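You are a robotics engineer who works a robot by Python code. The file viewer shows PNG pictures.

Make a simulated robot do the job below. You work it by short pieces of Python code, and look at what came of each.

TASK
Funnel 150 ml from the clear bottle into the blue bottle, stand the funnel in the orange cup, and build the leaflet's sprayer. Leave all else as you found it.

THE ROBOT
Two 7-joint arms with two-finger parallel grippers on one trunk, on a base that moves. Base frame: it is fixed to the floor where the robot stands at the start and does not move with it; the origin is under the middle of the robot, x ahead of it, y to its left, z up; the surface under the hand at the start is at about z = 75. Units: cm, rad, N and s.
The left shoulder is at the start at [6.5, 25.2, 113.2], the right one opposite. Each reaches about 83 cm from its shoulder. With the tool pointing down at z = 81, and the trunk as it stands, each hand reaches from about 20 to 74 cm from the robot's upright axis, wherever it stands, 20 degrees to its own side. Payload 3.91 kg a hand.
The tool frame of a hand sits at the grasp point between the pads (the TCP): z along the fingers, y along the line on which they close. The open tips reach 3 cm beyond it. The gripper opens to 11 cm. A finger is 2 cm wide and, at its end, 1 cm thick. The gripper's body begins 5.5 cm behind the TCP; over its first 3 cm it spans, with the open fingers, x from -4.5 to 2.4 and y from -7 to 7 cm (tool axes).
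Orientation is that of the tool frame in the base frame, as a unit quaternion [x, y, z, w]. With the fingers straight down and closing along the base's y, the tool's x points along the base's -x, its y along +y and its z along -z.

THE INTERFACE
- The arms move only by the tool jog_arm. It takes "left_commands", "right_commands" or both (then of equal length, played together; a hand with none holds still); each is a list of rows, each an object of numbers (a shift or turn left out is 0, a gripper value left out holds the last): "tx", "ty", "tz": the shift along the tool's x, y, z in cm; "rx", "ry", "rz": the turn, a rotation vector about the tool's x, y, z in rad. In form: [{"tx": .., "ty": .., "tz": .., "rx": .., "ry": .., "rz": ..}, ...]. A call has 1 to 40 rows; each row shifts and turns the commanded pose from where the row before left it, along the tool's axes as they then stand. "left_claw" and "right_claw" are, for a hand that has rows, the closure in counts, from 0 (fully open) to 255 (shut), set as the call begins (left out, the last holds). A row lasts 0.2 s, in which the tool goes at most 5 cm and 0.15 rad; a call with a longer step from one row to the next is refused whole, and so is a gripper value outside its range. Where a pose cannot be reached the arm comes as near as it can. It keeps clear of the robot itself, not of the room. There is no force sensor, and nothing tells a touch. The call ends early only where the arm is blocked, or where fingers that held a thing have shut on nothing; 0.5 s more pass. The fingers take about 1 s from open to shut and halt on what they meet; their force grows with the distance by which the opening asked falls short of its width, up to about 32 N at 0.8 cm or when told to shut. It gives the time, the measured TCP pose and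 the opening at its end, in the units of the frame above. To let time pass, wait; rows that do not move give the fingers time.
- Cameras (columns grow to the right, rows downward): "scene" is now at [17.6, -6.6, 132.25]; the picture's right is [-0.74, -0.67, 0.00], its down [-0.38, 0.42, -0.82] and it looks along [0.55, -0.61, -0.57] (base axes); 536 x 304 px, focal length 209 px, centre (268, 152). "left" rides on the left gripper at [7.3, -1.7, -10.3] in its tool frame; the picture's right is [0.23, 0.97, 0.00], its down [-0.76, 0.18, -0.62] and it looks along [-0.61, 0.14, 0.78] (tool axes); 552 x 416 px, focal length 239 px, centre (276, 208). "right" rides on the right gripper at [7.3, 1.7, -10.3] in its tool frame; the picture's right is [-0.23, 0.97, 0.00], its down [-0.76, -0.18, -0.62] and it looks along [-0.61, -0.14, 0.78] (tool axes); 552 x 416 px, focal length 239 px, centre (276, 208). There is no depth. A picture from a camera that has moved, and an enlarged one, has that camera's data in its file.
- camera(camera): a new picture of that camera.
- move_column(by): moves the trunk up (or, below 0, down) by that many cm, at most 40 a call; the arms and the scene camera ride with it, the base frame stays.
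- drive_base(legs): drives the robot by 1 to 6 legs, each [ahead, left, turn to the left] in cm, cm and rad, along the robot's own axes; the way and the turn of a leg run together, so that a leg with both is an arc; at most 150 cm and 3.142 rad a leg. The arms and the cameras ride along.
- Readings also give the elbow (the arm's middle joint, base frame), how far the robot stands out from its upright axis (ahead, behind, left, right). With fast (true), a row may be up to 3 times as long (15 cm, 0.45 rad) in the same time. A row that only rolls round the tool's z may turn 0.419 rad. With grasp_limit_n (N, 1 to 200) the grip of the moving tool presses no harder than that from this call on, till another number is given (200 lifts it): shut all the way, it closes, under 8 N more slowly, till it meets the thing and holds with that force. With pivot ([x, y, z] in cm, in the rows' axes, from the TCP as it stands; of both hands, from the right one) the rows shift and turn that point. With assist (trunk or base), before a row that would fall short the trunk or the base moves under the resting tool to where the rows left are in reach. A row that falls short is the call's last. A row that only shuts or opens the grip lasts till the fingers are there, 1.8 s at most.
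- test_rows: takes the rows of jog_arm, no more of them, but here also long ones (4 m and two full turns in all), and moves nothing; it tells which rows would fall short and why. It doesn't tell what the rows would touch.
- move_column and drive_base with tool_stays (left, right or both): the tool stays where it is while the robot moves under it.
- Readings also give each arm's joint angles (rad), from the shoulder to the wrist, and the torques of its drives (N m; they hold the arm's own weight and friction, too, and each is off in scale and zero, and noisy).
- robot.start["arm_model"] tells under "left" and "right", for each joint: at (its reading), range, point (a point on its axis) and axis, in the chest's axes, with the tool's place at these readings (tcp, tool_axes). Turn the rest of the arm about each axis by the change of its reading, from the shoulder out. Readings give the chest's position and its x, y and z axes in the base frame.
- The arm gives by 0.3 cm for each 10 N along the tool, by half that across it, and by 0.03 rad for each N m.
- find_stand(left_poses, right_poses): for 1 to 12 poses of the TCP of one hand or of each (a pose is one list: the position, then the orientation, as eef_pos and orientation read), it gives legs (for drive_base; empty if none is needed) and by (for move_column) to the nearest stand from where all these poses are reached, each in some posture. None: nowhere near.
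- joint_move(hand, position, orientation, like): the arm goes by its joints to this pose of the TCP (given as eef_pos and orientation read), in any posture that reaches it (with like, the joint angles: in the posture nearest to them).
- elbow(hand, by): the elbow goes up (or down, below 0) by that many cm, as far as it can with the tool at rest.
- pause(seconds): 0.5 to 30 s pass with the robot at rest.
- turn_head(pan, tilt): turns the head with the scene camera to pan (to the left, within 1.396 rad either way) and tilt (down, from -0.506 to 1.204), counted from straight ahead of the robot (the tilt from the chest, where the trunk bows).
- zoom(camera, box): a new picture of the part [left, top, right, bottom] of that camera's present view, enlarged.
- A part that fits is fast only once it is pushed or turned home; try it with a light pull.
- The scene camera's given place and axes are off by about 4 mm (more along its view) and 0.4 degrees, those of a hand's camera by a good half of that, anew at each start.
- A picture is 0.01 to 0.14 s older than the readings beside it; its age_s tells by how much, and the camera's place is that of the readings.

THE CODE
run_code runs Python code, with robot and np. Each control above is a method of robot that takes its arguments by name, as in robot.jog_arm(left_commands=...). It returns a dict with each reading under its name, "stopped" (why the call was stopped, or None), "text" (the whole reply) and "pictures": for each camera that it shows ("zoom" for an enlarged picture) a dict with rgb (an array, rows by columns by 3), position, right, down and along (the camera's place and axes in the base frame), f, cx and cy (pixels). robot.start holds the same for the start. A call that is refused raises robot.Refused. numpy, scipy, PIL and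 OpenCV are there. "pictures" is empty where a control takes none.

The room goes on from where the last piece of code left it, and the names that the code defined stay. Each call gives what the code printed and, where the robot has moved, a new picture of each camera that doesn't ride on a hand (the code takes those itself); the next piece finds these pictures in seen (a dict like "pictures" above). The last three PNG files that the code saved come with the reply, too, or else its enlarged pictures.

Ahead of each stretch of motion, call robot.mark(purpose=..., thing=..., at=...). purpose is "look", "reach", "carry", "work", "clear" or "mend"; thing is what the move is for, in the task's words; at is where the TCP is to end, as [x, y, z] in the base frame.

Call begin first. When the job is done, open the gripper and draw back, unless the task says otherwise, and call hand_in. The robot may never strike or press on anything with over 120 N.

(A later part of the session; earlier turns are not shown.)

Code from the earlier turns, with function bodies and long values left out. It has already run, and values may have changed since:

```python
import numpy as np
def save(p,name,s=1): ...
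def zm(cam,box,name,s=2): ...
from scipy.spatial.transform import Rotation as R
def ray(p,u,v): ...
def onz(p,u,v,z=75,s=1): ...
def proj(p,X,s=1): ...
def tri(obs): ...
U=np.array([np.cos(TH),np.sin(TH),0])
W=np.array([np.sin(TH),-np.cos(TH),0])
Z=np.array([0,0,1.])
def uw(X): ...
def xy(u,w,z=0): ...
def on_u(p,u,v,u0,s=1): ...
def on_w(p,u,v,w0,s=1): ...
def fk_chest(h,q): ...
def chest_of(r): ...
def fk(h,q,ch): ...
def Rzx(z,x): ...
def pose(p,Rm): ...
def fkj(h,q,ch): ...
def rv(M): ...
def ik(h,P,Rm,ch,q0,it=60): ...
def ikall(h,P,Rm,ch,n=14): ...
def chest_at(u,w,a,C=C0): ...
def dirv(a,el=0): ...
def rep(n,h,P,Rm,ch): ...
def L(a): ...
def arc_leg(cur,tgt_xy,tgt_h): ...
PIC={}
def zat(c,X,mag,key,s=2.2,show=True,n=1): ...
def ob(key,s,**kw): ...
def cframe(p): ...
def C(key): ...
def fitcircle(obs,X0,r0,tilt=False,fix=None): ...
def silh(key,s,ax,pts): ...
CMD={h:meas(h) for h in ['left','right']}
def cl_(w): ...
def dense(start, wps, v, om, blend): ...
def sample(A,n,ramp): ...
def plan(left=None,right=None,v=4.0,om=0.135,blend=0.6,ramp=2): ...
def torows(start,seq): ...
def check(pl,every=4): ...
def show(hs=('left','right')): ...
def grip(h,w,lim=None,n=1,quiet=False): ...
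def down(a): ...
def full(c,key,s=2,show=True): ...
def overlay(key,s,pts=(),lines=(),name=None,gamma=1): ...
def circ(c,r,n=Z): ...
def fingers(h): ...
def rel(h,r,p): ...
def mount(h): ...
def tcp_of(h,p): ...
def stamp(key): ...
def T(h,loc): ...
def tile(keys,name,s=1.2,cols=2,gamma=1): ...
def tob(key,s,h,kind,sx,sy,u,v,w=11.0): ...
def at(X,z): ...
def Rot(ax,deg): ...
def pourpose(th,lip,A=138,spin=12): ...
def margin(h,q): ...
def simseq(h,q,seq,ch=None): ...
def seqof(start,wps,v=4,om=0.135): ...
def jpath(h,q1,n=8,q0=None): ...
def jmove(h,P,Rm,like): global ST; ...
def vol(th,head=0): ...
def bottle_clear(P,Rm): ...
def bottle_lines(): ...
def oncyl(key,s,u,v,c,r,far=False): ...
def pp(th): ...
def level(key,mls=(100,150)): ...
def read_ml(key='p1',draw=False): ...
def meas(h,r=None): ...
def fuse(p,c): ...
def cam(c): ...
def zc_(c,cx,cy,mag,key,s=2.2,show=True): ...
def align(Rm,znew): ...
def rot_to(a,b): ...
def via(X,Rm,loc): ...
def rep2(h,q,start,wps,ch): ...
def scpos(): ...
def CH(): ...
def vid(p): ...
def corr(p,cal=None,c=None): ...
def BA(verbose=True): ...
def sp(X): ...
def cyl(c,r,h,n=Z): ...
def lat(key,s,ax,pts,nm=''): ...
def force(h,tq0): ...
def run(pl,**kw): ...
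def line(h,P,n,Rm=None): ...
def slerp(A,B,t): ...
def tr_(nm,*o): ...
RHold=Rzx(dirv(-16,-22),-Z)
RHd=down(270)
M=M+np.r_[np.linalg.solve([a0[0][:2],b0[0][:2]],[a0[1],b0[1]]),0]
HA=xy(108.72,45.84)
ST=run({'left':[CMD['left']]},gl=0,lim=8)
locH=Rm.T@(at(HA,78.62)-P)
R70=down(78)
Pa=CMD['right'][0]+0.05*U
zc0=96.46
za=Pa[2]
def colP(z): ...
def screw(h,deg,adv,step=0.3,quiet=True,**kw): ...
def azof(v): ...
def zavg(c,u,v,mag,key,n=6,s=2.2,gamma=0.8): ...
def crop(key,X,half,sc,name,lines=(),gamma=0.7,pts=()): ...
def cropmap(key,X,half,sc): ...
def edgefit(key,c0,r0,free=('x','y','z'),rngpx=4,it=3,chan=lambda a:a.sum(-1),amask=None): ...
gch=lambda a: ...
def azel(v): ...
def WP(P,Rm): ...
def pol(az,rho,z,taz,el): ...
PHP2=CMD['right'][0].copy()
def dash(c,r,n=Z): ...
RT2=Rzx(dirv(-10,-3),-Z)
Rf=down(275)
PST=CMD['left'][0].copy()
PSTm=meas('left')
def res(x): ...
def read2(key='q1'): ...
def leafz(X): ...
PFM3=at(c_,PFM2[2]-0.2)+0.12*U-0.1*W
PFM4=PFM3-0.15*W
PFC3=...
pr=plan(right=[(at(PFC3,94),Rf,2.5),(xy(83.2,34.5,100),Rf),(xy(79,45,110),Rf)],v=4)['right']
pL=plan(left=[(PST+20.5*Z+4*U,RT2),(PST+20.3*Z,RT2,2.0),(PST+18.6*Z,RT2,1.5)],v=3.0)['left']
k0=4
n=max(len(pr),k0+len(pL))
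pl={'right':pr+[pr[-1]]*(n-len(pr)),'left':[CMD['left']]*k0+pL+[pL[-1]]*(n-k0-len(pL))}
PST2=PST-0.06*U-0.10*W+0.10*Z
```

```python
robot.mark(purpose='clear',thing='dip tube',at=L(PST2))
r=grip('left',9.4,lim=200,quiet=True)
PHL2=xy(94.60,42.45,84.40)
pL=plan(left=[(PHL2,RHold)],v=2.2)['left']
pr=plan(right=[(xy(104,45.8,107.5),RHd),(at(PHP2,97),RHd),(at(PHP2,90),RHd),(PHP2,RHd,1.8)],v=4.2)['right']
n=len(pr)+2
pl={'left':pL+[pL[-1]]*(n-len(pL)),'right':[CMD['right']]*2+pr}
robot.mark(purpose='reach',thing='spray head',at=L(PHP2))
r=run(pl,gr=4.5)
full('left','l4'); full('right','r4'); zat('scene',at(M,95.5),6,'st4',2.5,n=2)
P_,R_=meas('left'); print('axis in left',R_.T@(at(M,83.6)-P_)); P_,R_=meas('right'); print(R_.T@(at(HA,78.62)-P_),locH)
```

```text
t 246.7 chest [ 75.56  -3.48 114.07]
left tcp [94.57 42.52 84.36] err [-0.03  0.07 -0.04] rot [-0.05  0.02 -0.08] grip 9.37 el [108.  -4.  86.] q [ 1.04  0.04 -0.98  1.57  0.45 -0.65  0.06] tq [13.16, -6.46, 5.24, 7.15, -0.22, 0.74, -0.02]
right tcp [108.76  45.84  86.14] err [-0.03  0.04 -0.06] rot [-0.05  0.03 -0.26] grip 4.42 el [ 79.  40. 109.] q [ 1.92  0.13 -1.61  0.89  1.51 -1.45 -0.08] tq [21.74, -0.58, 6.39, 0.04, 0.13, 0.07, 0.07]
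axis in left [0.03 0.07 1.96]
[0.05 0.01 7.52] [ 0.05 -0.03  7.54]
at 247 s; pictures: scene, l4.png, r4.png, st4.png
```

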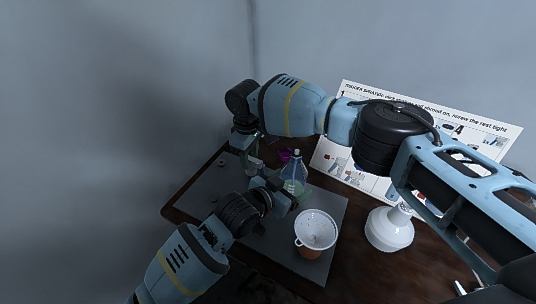

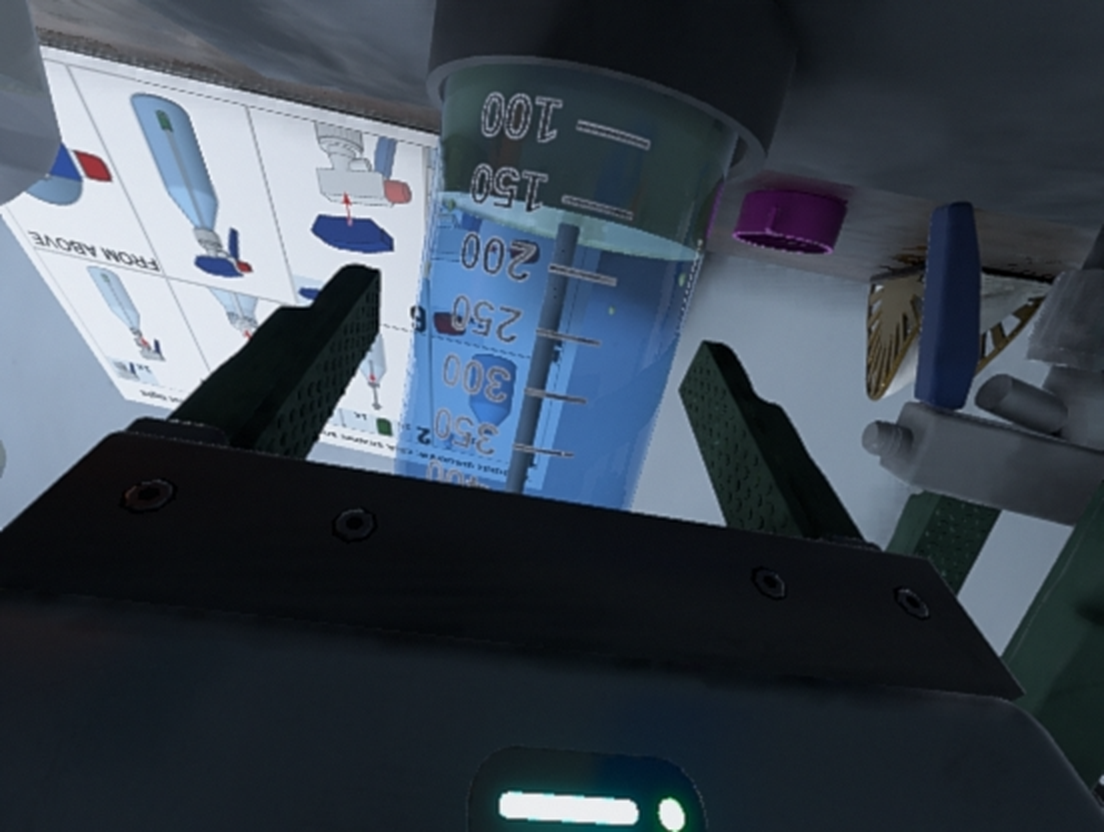

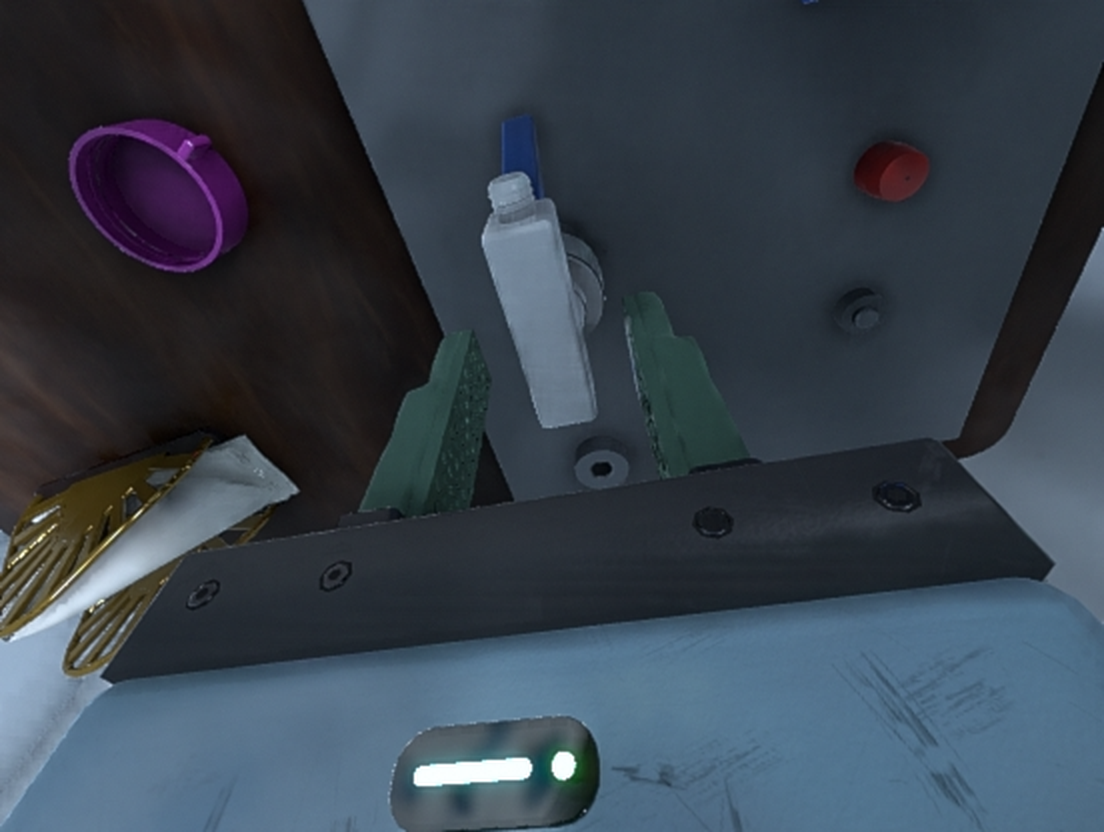

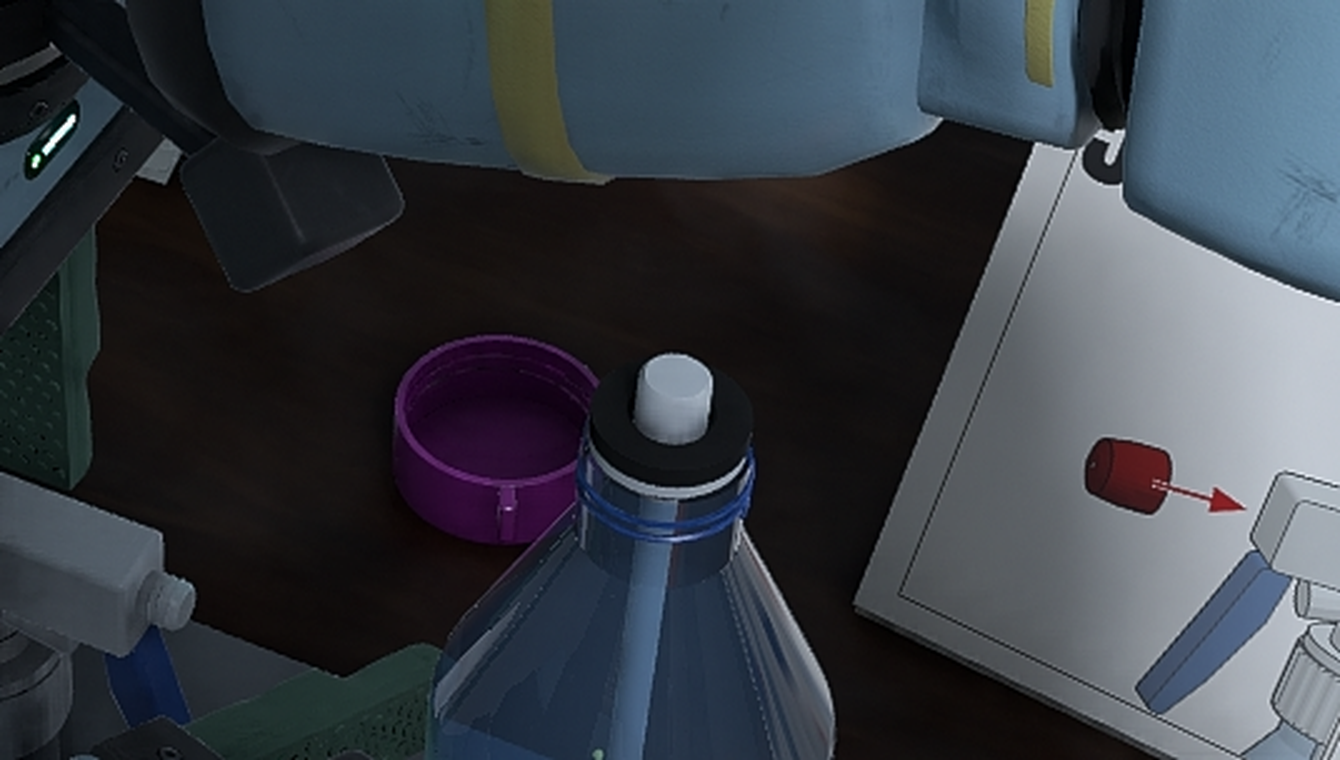

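```python
r=grip('left',0,lim=10,quiet=True); print(ST['left_grip_width'])
r=grip('right',0,lim=30,quiet=True); print(ST['left_grip_width'],ST['right_grip_width'])
zavg('left',292,104,4,'lv4',n=3)
P0=CMD['right'][0]
wp=[(P0+3.5*Z,RHd,2.0),(xy(108.2,45.8,98),down(320)),(xy(102,45.2,106.0),down(20)),(colP(98.3),down(68)),(colP(96.5),R70,1.5),(colP(94.8),R70,0.8)]
pl=plan(right=wp)
robot.mark(purpose='carry',thing='spray head',at=L(colP(94.8)))
r=run(pl); tq0=np.array(ST['right_joint torques']); tqL=np.array(ST['left_joint torques']); print(uw(T('right',locH)))
zat('scene',at(M,95.5),6,'s9',2.5,n=3)
```

```text
7.06
7.06 1.68
t 255.4 chest [ 75.57  -3.48 114.05]
right tcp [ 94.03  44.35 102.39] err [-0.1   0.06  0.01] rot [-0.01  0.13 -0.01] grip 1.68 el [ 64.  47. 116.] q [ 2.13  0.63 -1.44  1.66  1.65 -1.74 -2.74] tq [18.28, 0.4, 8.65, -0.28, 0.15, 0.09, 0.12]
[94.11 44.34 94.85]
at 255 s; pictures: scene, lv4.png, s9.png
```

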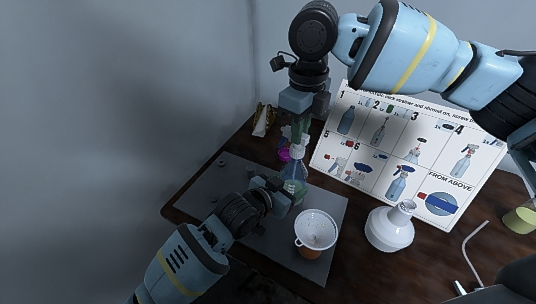

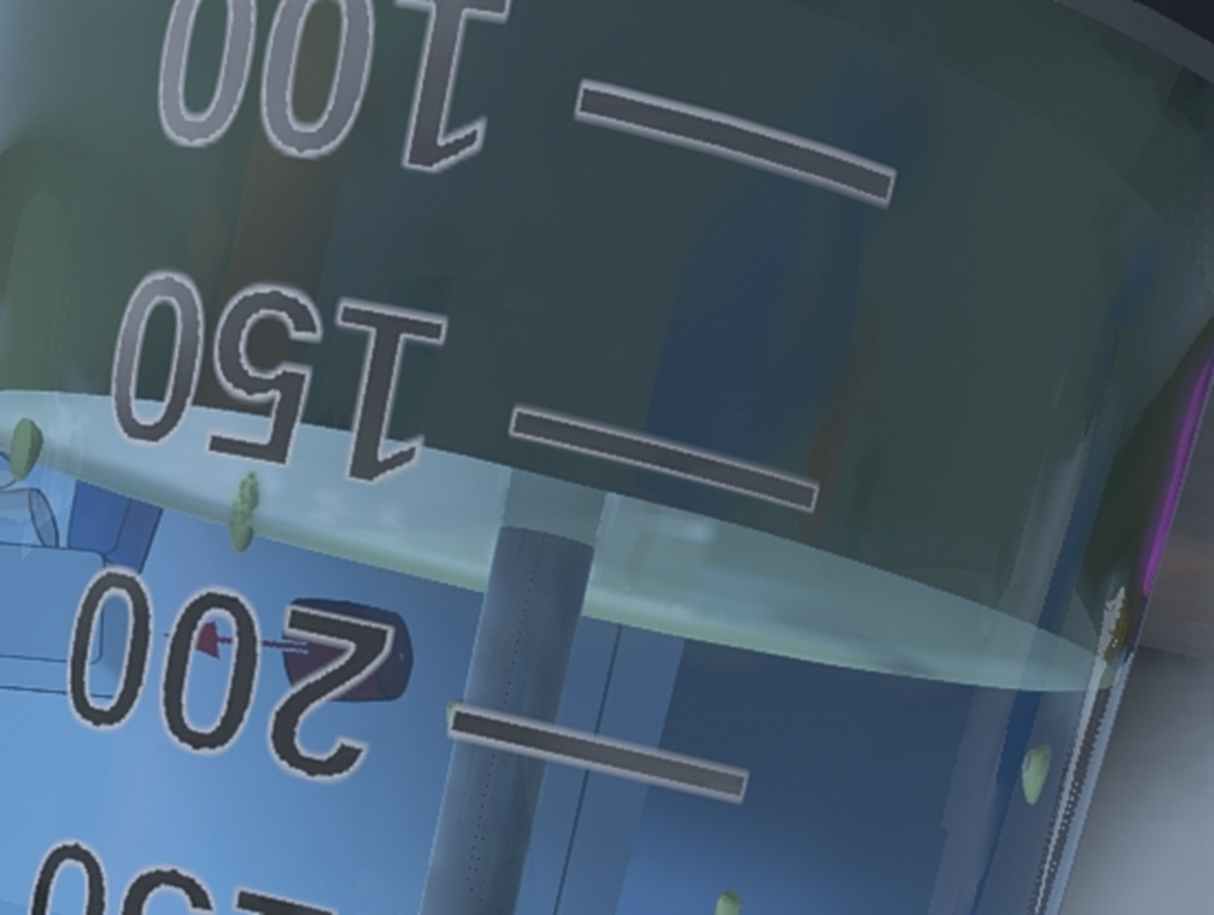

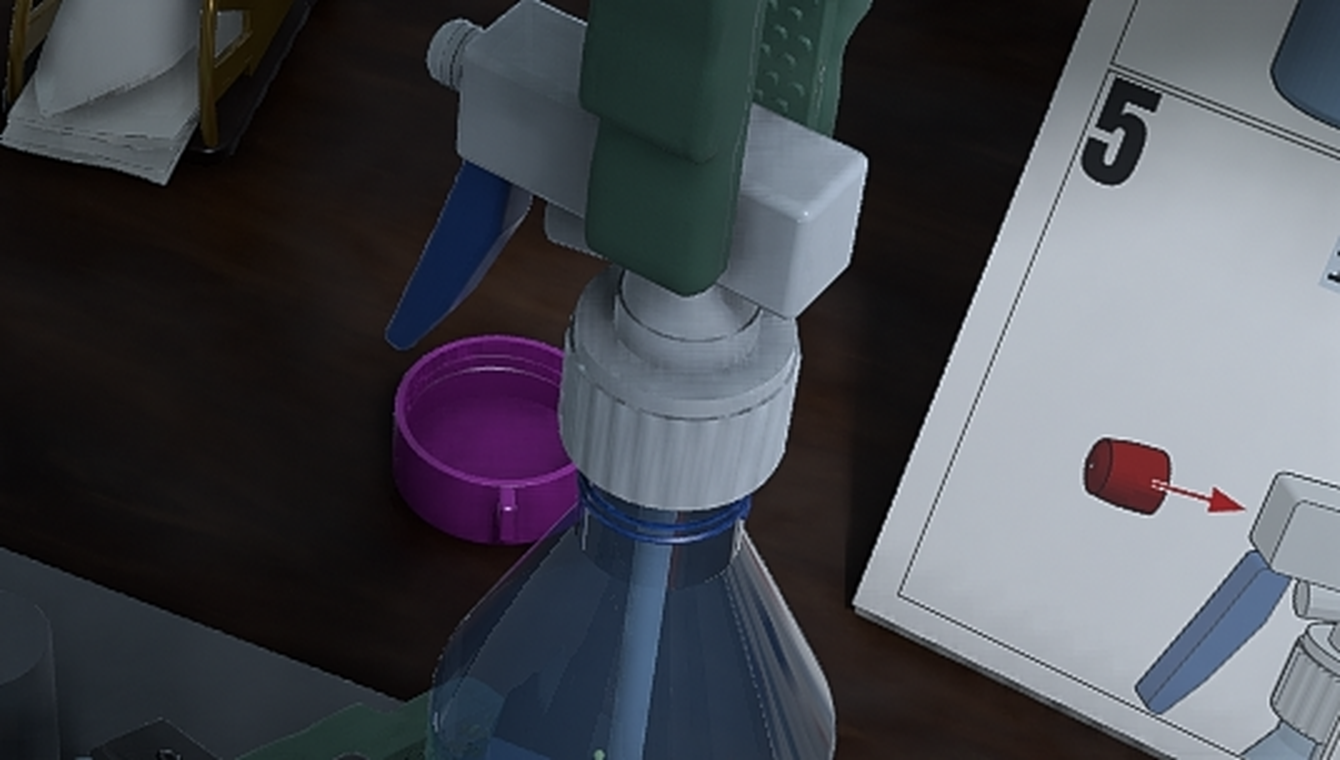

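```python
Pa=Pa+0.05*U-0.02*W
for z in [94.1,93.7,93.4]:
    r=run({'right':line('right',colP(z),2)},quiet=True); F_=force('right',tq0)
    print(z,uw(T('right',locH)),'F',F_,'FL',force('left',tqL))
    if F_[2]>2.5: break
zat('scene',at(M,95.5),6,'s10',2.5,n=3); full('left','l5')
```

```text
94.1 [94.07 44.33 94.13] F [-0.07 -0.29  0.13] FL [-0.97 -1.15 -0.15]
93.7 [94.09 44.2  93.78] F [-1.22 -0.29 -0.05] FL [ 0.38 -0.91 -0.64]
93.4 [94.07 44.18 93.74] F [-2.81 -0.    5.14] FL [ 0.62  2.15 -2.24]
at 258 s; pictures: scene, s10.png, l5.png
```

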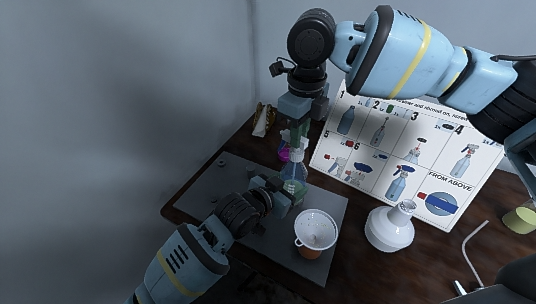

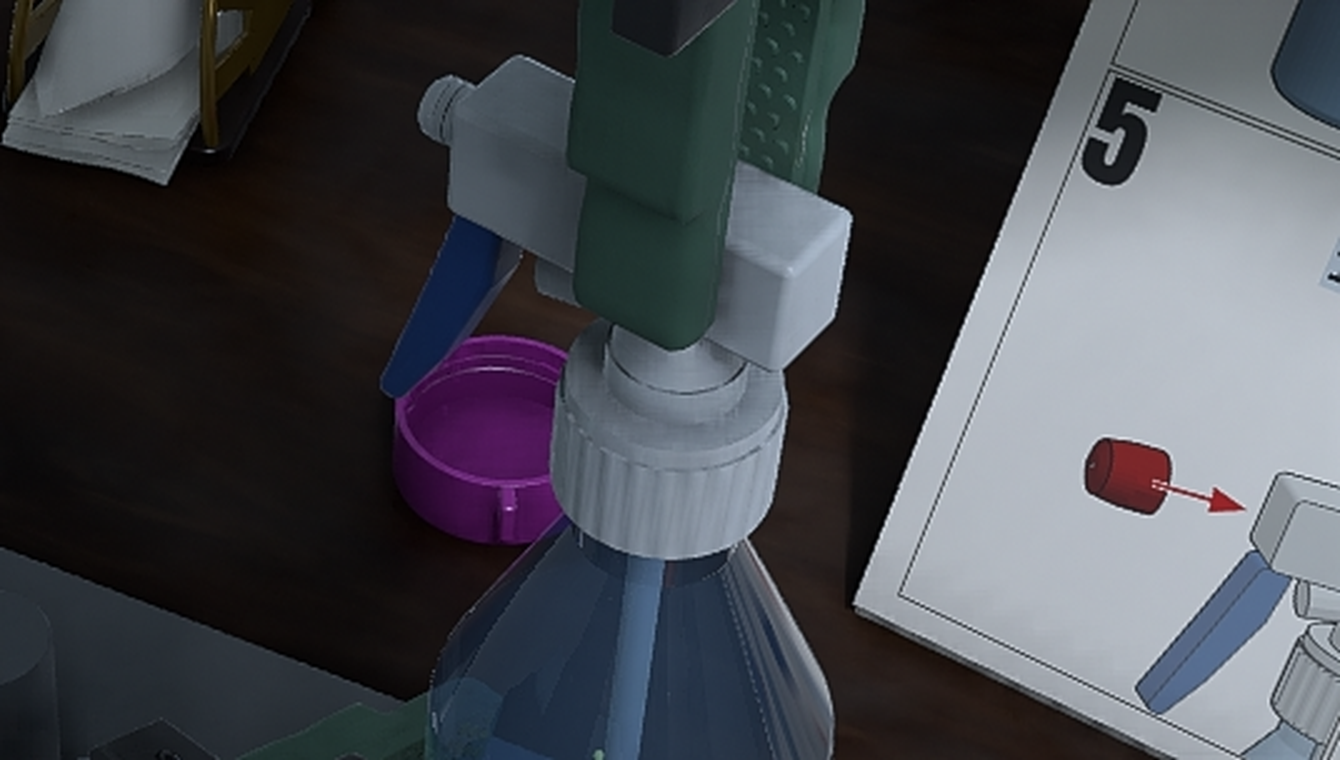

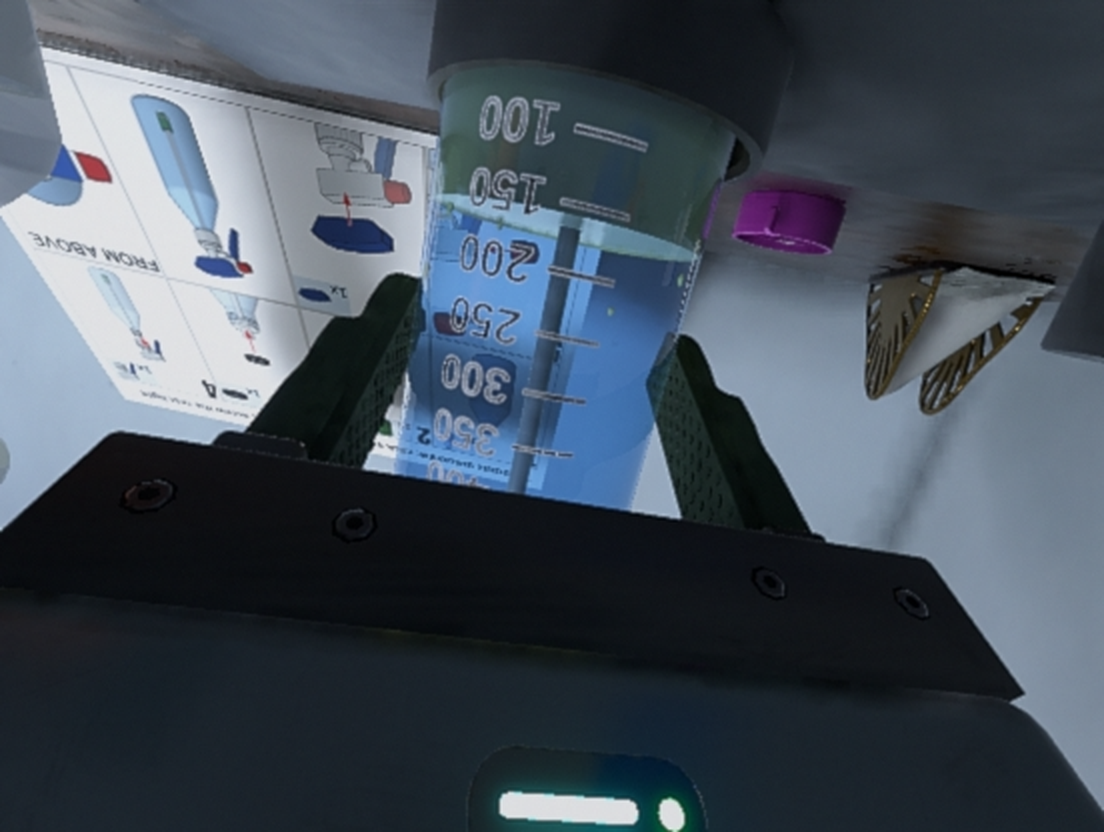

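```python
import cv2
def spin(ref='l5'):
    a=cv2.cvtColor(PIC[ref]['rgb'],cv2.COLOR_RGB2GRAY); b=cv2.cvtColor(full('left','lnow',show=False)['rgb'],cv2.COLOR_RGB2GRAY)
    f=lambda x:cv2.Laplacian(cv2.GaussianBlur(x,(0,0),1.0).astype('float32'),cv2.CV_32F)
    m=cv2.matchTemplate(f(b),f(a)[44:80,236:328],cv2.TM_CCOEFF_NORMED); _,mx,_,lc=cv2.minMaxLoc(m); return lc[0]-236,lc[1]-44,round(mx,2)
robot.mark(purpose='work',thing='spray head (screw it on)',at=L(colP(93.3)))
for i in range(2):
    r=screw('right',160,0.07); sp_=spin()
    print(uw(T('right',locH)),'cmd',round(CMD['right'][0][2]-za+zc0,2),'F',force('right',tq0),'spin',sp_); show(['right'])
    if abs(sp_[0])>6 or sp_[2]<0.6: break
zat('scene',at(M,95.5),6,'s11',2.5,n=3); full('left','l6')
```

```text
[93.97 44.24 93.62] cmd 93.33 F [-1.03  0.29  4.52] spin (0, 0, 0.89)
right tcp [ 94.04  44.19 101.16] err [-0.15 -0.09  0.25] rot [-0.12 -0.17  0.12] grip 1.68 el [ 64.  47. 116.] q [ 2.16  0.63 -1.52  1.67  1.67 -1.68  0.06] tq [16.18, 0.13, 7.29, -0.61, 0.24, 0.31, 0.16]
[94.08 44.21 93.5 ] cmd 93.26 F [-1.64 -0.14  4.54] spin (0, 0, 0.8)
right tcp [ 94.07  44.26 101.04] err [-0.12 -0.02  0.2 ] rot [-0.04 -0.12  0.04] grip 1.68 el [ 63.  47. 119.] q [ 2.23  0.64 -1.63  1.67  1.73 -1.61  2.84] tq [16.21, -0.37, 7.36, -0.84, 0.14, 0.38, 0.15]
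at 263 s; pictures: scene, s11.png, l6.png
```

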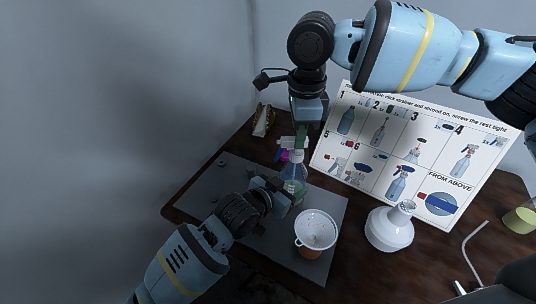

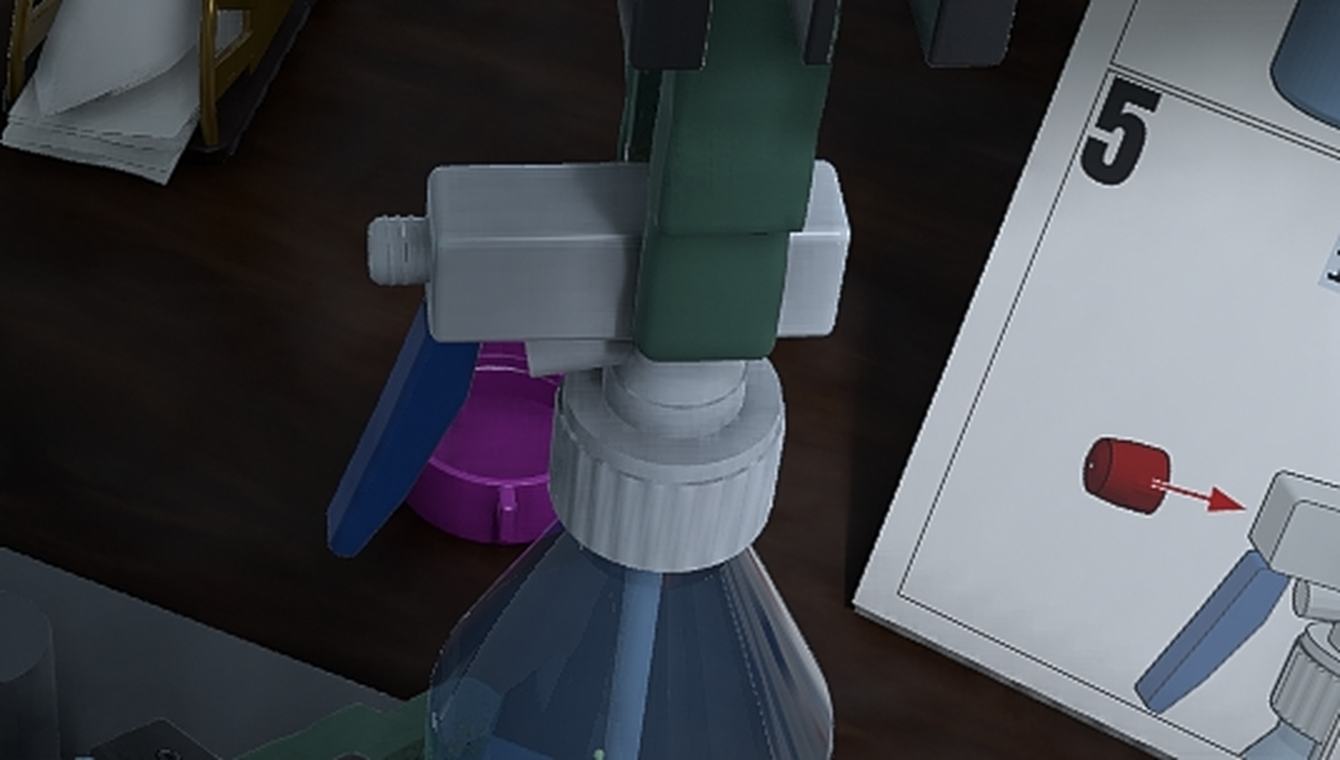

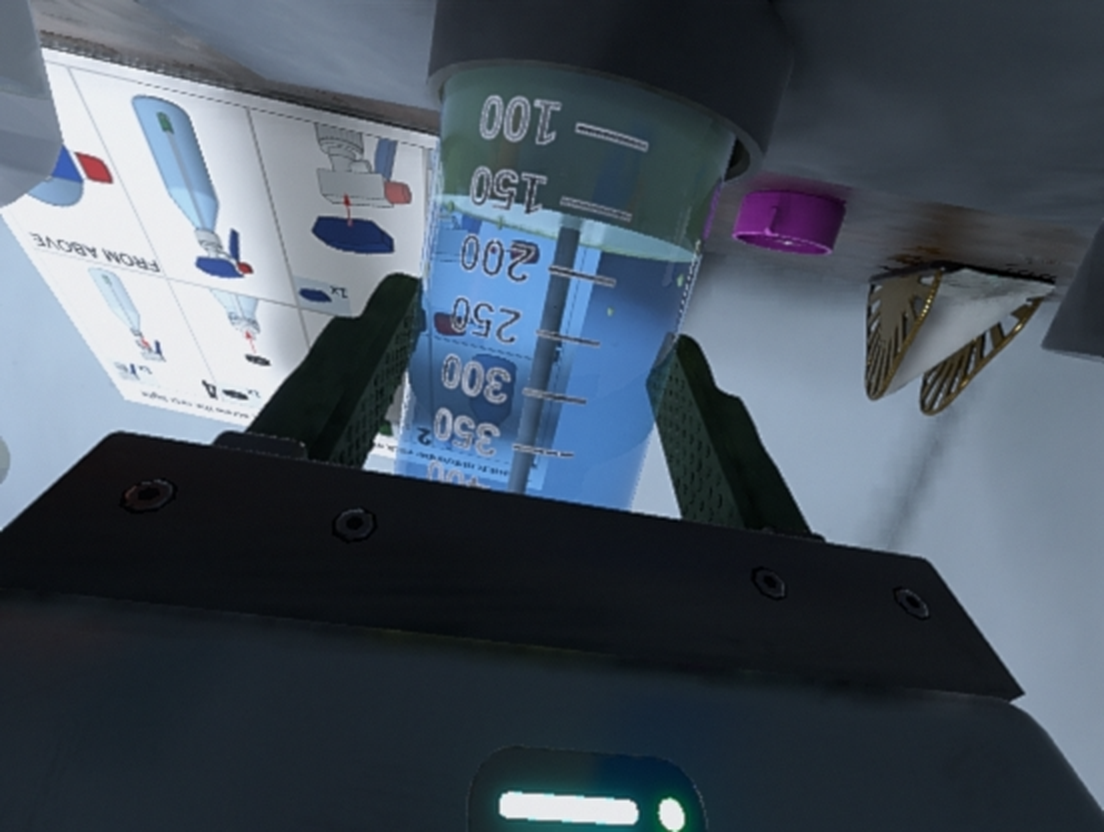

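```python
def regrip(h,deg,back,op,lim,dz=0.0,step=0.36):
    # open, slip back along the tool, roll back by deg, come forward again (dz further in), close
    P0,R0_=CMD[h]; zt=R0_[:,2]; a=np.radians(deg); n=int(np.ceil(abs(a)/step+1))
    t=np.arange(n)+.5; w=np.minimum(1,np.minimum(t,n-t)); s=np.cumsum(w)/w.sum(); R1_=R0_@R.from_rotvec([0,0,a]).as_matrix()
    seq=[(P0+zt*dz,R0_),(P0+zt*(dz-0.3*back),R0_),(P0+zt*(dz-0.9*back),R0_)]+[(P0+zt*(dz-back),R0_@R.from_rotvec([0,0,a*x]).as_matrix()) for x in s]
    if back>0: seq+=[(P0+zt*(dz-0.75*back),R1_),(P0+zt*(dz-0.2*back),R1_),(P0+zt*dz,R1_)]
    g={'gl' if h=='left' else 'gr':op}
    run({h:seq},lim=200,quiet=True,**g); return grip(h,0,lim=lim,quiet=True)
robot.mark(purpose='work',thing='spray head (screw it on)',at=L(colP(93.3)))
r=regrip('right',-180,2.6,4.0,30,dz=-0.22); show(['right']); print(force('right',tq0))
zat('scene',at(M,95.5),6,'s12',2.5,n=2)
if abs(ST['right_grip_width']-1.68)<0.1:
    for i in range(3):
        r=screw('right',60,0.08); sp_=spin()
        print(uw(T('right',locH)),'cmd',round(CMD['right'][0][2]-za+zc0,2),'F',force('right',tq0),'spin',sp_); show(['right'])
        if abs(sp_[0])>4 or sp_[2]<0.6 or abs(ST['right_joint torques'][6]-0.13)>0.2: break
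zat('scene',at(M,95.5),6,'s13',2.5,n=2); full('left','l7')
```

```text
Traceback (most recent call last):
  File "code135", line 10, in <module>
    r=regrip('right',-180,2.6,4.0,30,dz=-0.22); show(['right']); print(force('right',tq0))
  File "code135", line 8, in regrip
    run({h:seq},lim=200,quiet=True,**g); return grip(h,0,lim=lim,quiet=True)
    ~~~^^^^^^^^^^^^^^^^^^^^^^^^^^^^^^^^
  File "code62", line 9, in run
    with contextlib.redirect_stdout(b): r=_run(pl,**kw)
                                          ~~~~^^^^^^^^^
  File "code16", line 58, in run
    r=robot.jog_arm(**args,**kw); ST=r; LOG.append({k:v for k,v in r.items() if k!='pictures'})
Refused: row 4 steps farther than a row can; nothing moved
at 263 s; pictures: scene
```

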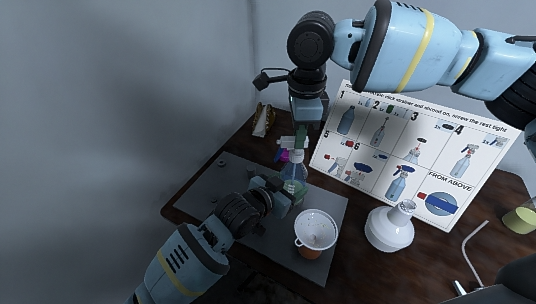

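```python
def regrip(h,deg,back,op,lim,dz=0.0,step=0.36,dP=0):
    P0,R0_=CMD[h]; zt=R0_[:,2]; a=np.radians(deg); n=int(np.ceil(abs(a)/step+1))
    t=np.arange(n)+.5; w=np.minimum(1,np.minimum(t,n-t)); s=np.cumsum(w)/w.sum(); R1_=R0_@R.from_rotvec([0,0,a]).as_matrix()
    seq=[(P0+zt*dz,R0_),(P0+zt*(dz-0.25*back),R0_)]; P0=P0+dP
    if back>0: seq+=[(P0+zt*(dz-0.75*back),R0_)]
    seq+=[(P0+zt*(dz-back),R0_)]+[(P0+zt*(dz-back),R0_@R.from_rotvec([0,0,a*x]).as_matrix()) for x in s]
    if back>0: seq+=[(P0+zt*(dz-0.75*back),R1_),(P0+zt*(dz-0.2*back),R1_),(P0+zt*dz,R1_)]
    g={'gl' if h=='left' else 'gr':op}
    run({h:seq},lim=200,quiet=True,**g); return grip(h,0,lim=lim,quiet=True)
r=regrip('right',-180,2.6,4.0,30,dz=-0.22); show(['right']); print(force('right',tq0))
zat('scene',at(M,95.5),6,'s12',2.5,n=2)
if abs(ST['right_grip_width']-1.68)<0.1:
    for i in range(3):
        r=screw('right',60,0.08); sp_=spin()
        print(uw(T('right',locH)),'cmd',round(CMD['right'][0][2]-za+zc0,2),'F',force('right',tq0),'spin',sp_); show(['right'])
        if abs(sp_[0])>4 or sp_[2]<0.6 or abs(ST['right_joint torques'][6]-0.13)>0.2: break
zat('scene',at(M,95.5),6,'s13',2.5,n=2); full('left','l7')
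```

```text
right tcp [ 94.12  44.37 101.12] err [-0.07  0.09  0.07] rot [-0.11  0.   -0.22] grip 1.69 el [ 64.  48. 116.] q [ 2.13  0.63 -1.48  1.67  1.65 -1.7  -0.29] tq [18.2, 0.03, 8.52, -0.62, 0.12, 0.04, 0.08]
[ 0.09 -0.26  0.25]
[93.99 44.3  93.57] cmd 93.4 F [-1.1   1.03  0.54] spin (0, 0, 0.83)
right tcp [ 94.05  44.28 101.11] err [-0.13 -0.    0.13] rot [-0.2  -0.01 -0.28] grip 1.69 el [ 64.  47. 116.] q [ 2.15  0.64 -1.51  1.67  1.67 -1.68  0.76] tq [17.68, -0.06, 8.82, -0.13, 0.32, 0.34, 0.16]
[93.9  44.29 93.46] cmd 93.32 F [-0.95  1.25  2.91] spin (1, 0, 0.88)
right tcp [ 93.94  44.33 100.99] err [-0.24  0.05  0.1 ] rot [-0.11 -0.12 -0.15] grip 1.69 el [ 64.  47. 117.] q [ 2.19  0.64 -1.56  1.67  1.69 -1.66  1.8 ] tq [16.87, -0.44, 7.8, -0.85, 0.48, 0.32, 0.15]
[93.99 44.24 93.38] cmd 93.24 F [-0.88 -0.69  4.47] spin (1, 0, 0.9)
right tcp [ 94.    44.31 100.92] err [-0.19  0.03  0.1 ] rot [ 0.13 -0.26 -0.03] grip 1.69 el [ 63.  47. 118.] q [ 2.2   0.63 -1.58  1.67  1.7  -1.64  2.84] tq [16.57, -0.77, 7.08, -1.13, 0.05, 0.19, 0.16]
at 272 s; pictures: scene, s12.png, s13.png, l7.png
```

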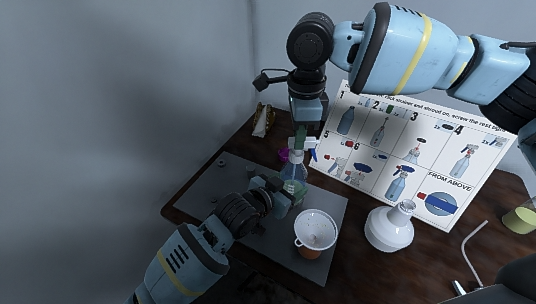

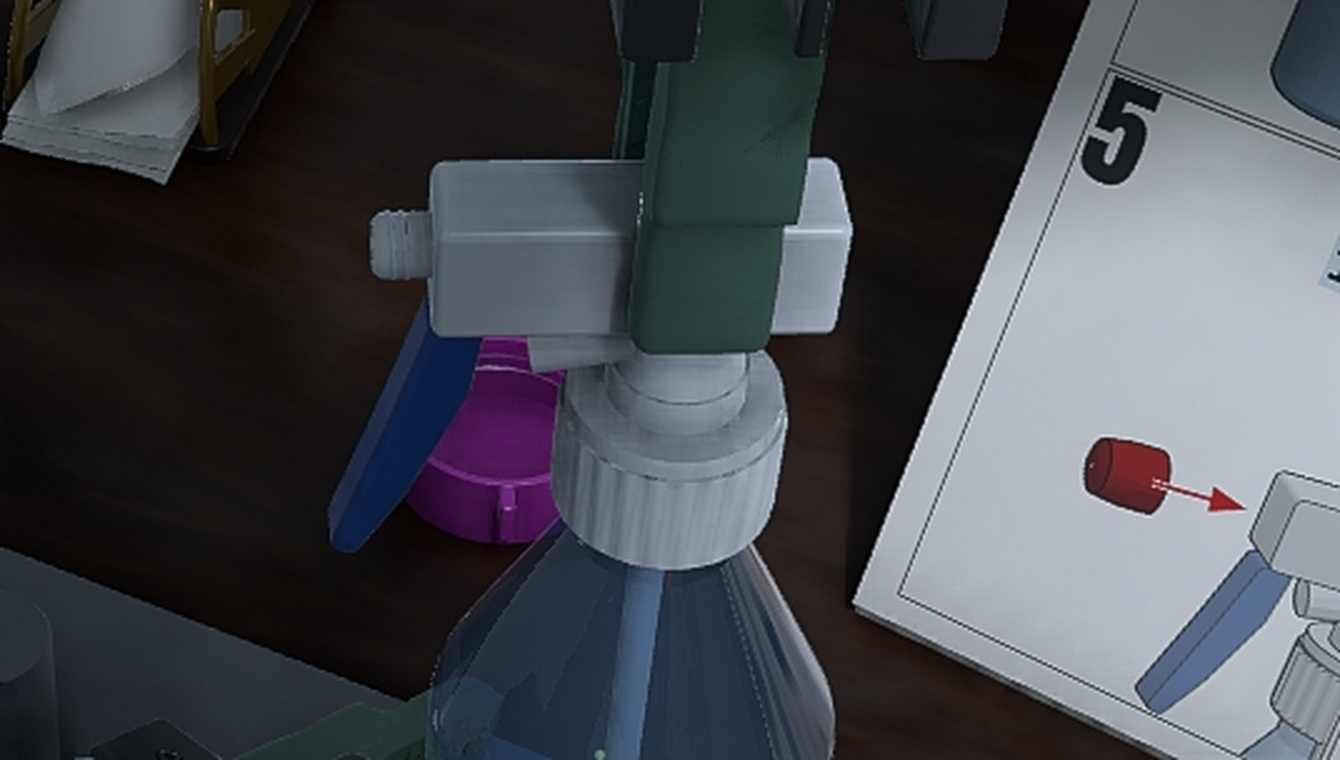

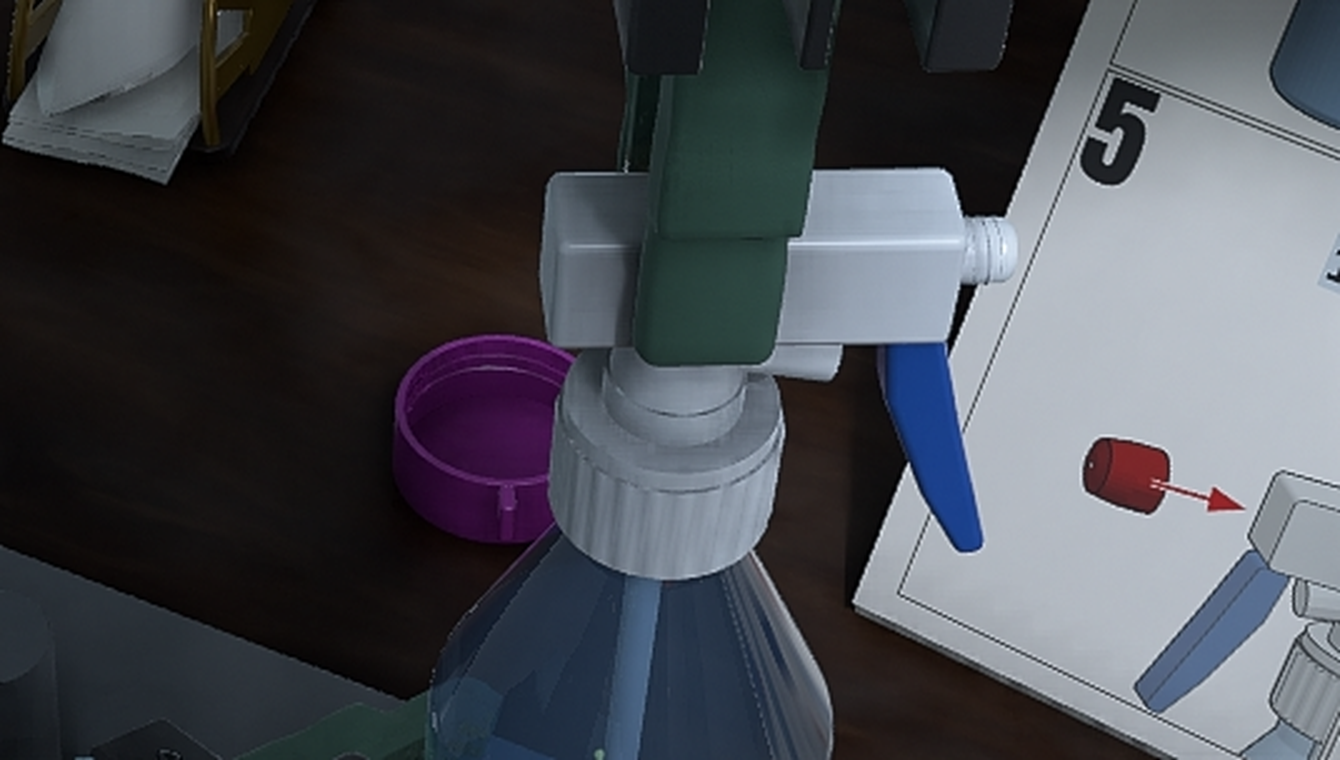

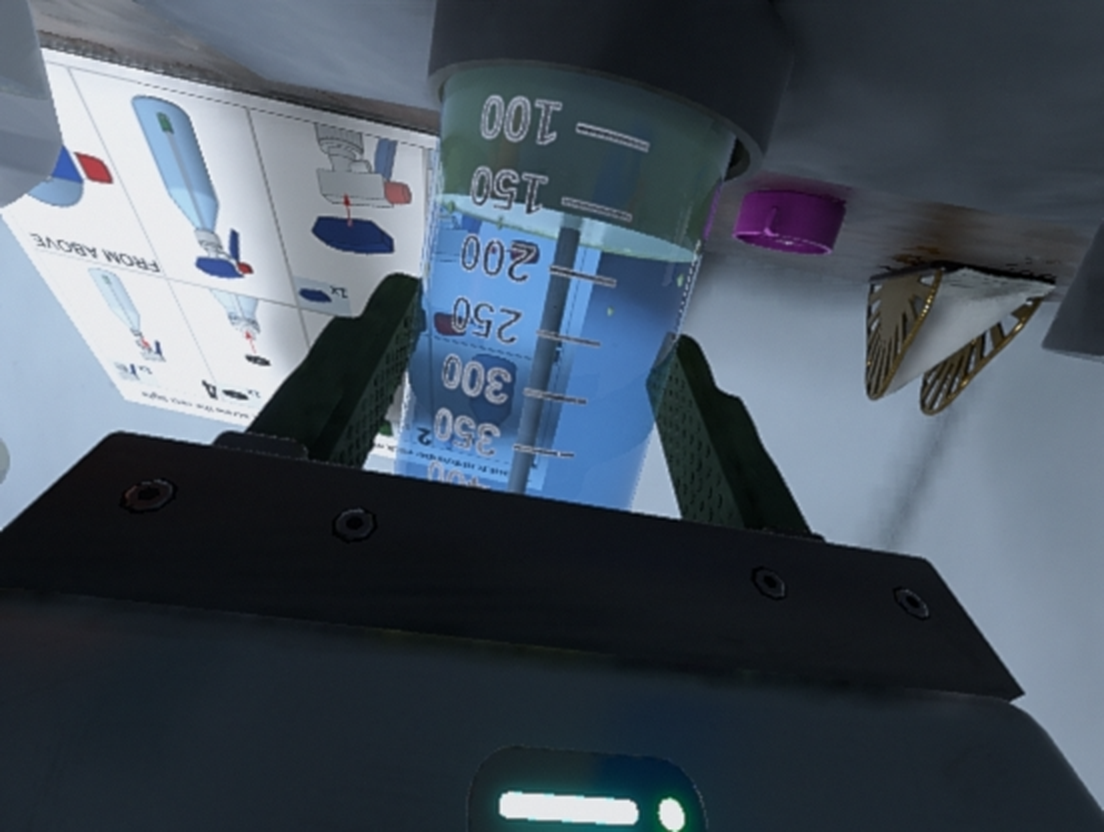

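```python
r=regrip('right',-180,2.6,4.0,30,dz=-0.14); show(['right']); print(force('right',tq0))
if abs(ST['right_grip_width']-1.68)<0.1:
    for i in range(4):
        r=screw('right',45,0.05,step=0.25); sp_=spin()
        print(uw(T('right',locH)),'cmd',round(CMD['right'][0][2]-za+zc0,2),'F',force('right',tq0),'spin',sp_); show(['right'])
        if abs(sp_[0])>4 or sp_[2]<0.6 or abs(ST['right_joint torques'][6]-0.13)>0.2: break
zat('scene',at(M,95.5),6,'s13',2.5,n=2); full('left','l7'); print(azof(CMD['right'][1][:,0]))
```

```text
right tcp [ 94.13  44.32 100.94] err [-0.06  0.04 -0.02] rot [ 0.15  0.06 -0.07] grip 1.67 el [ 64.  47. 115.] q [ 2.11  0.63 -1.46  1.67  1.64 -1.71 -0.29] tq [18.28, 0.66, 8.79, -0.75, 0.03, 0.03, 0.07]
[ 0.13 -0.82 -0.3 ]
[94.05 44.32 93.4 ] cmd 93.33 F [ 0.53 -0.28 -2.24] spin (1, 0, 0.9)
right tcp [ 94.11  44.32 100.94] err [-0.08  0.04  0.03] rot [ 0.11  0.03 -0.03] grip 1.67 el [ 64.  48. 115.] q [ 2.12  0.63 -1.47  1.67  1.64 -1.71  0.49] tq [19.22, 0.2, 9.33, -0.86, 0.16, -0.04, 0.19]
[94.05 44.25 93.43] cmd 93.28 F [-0.4  -1.01 -1.97] spin (220, 134, 0.21)
right tcp [ 94.1   44.25 100.97] err [-0.08 -0.03  0.11] rot [-0.26 -0.03  0.74] grip 1.68 el [ 64.  47. 116.] q [ 2.13  0.63 -1.49  1.67  1.65 -1.7   1.27] tq [19.35, 1.07, 9.27, -1.39, 0.07, 0.16, 0.58]
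208.00000000000003
at 279 s; pictures: scene, s13.png, l7.png
```

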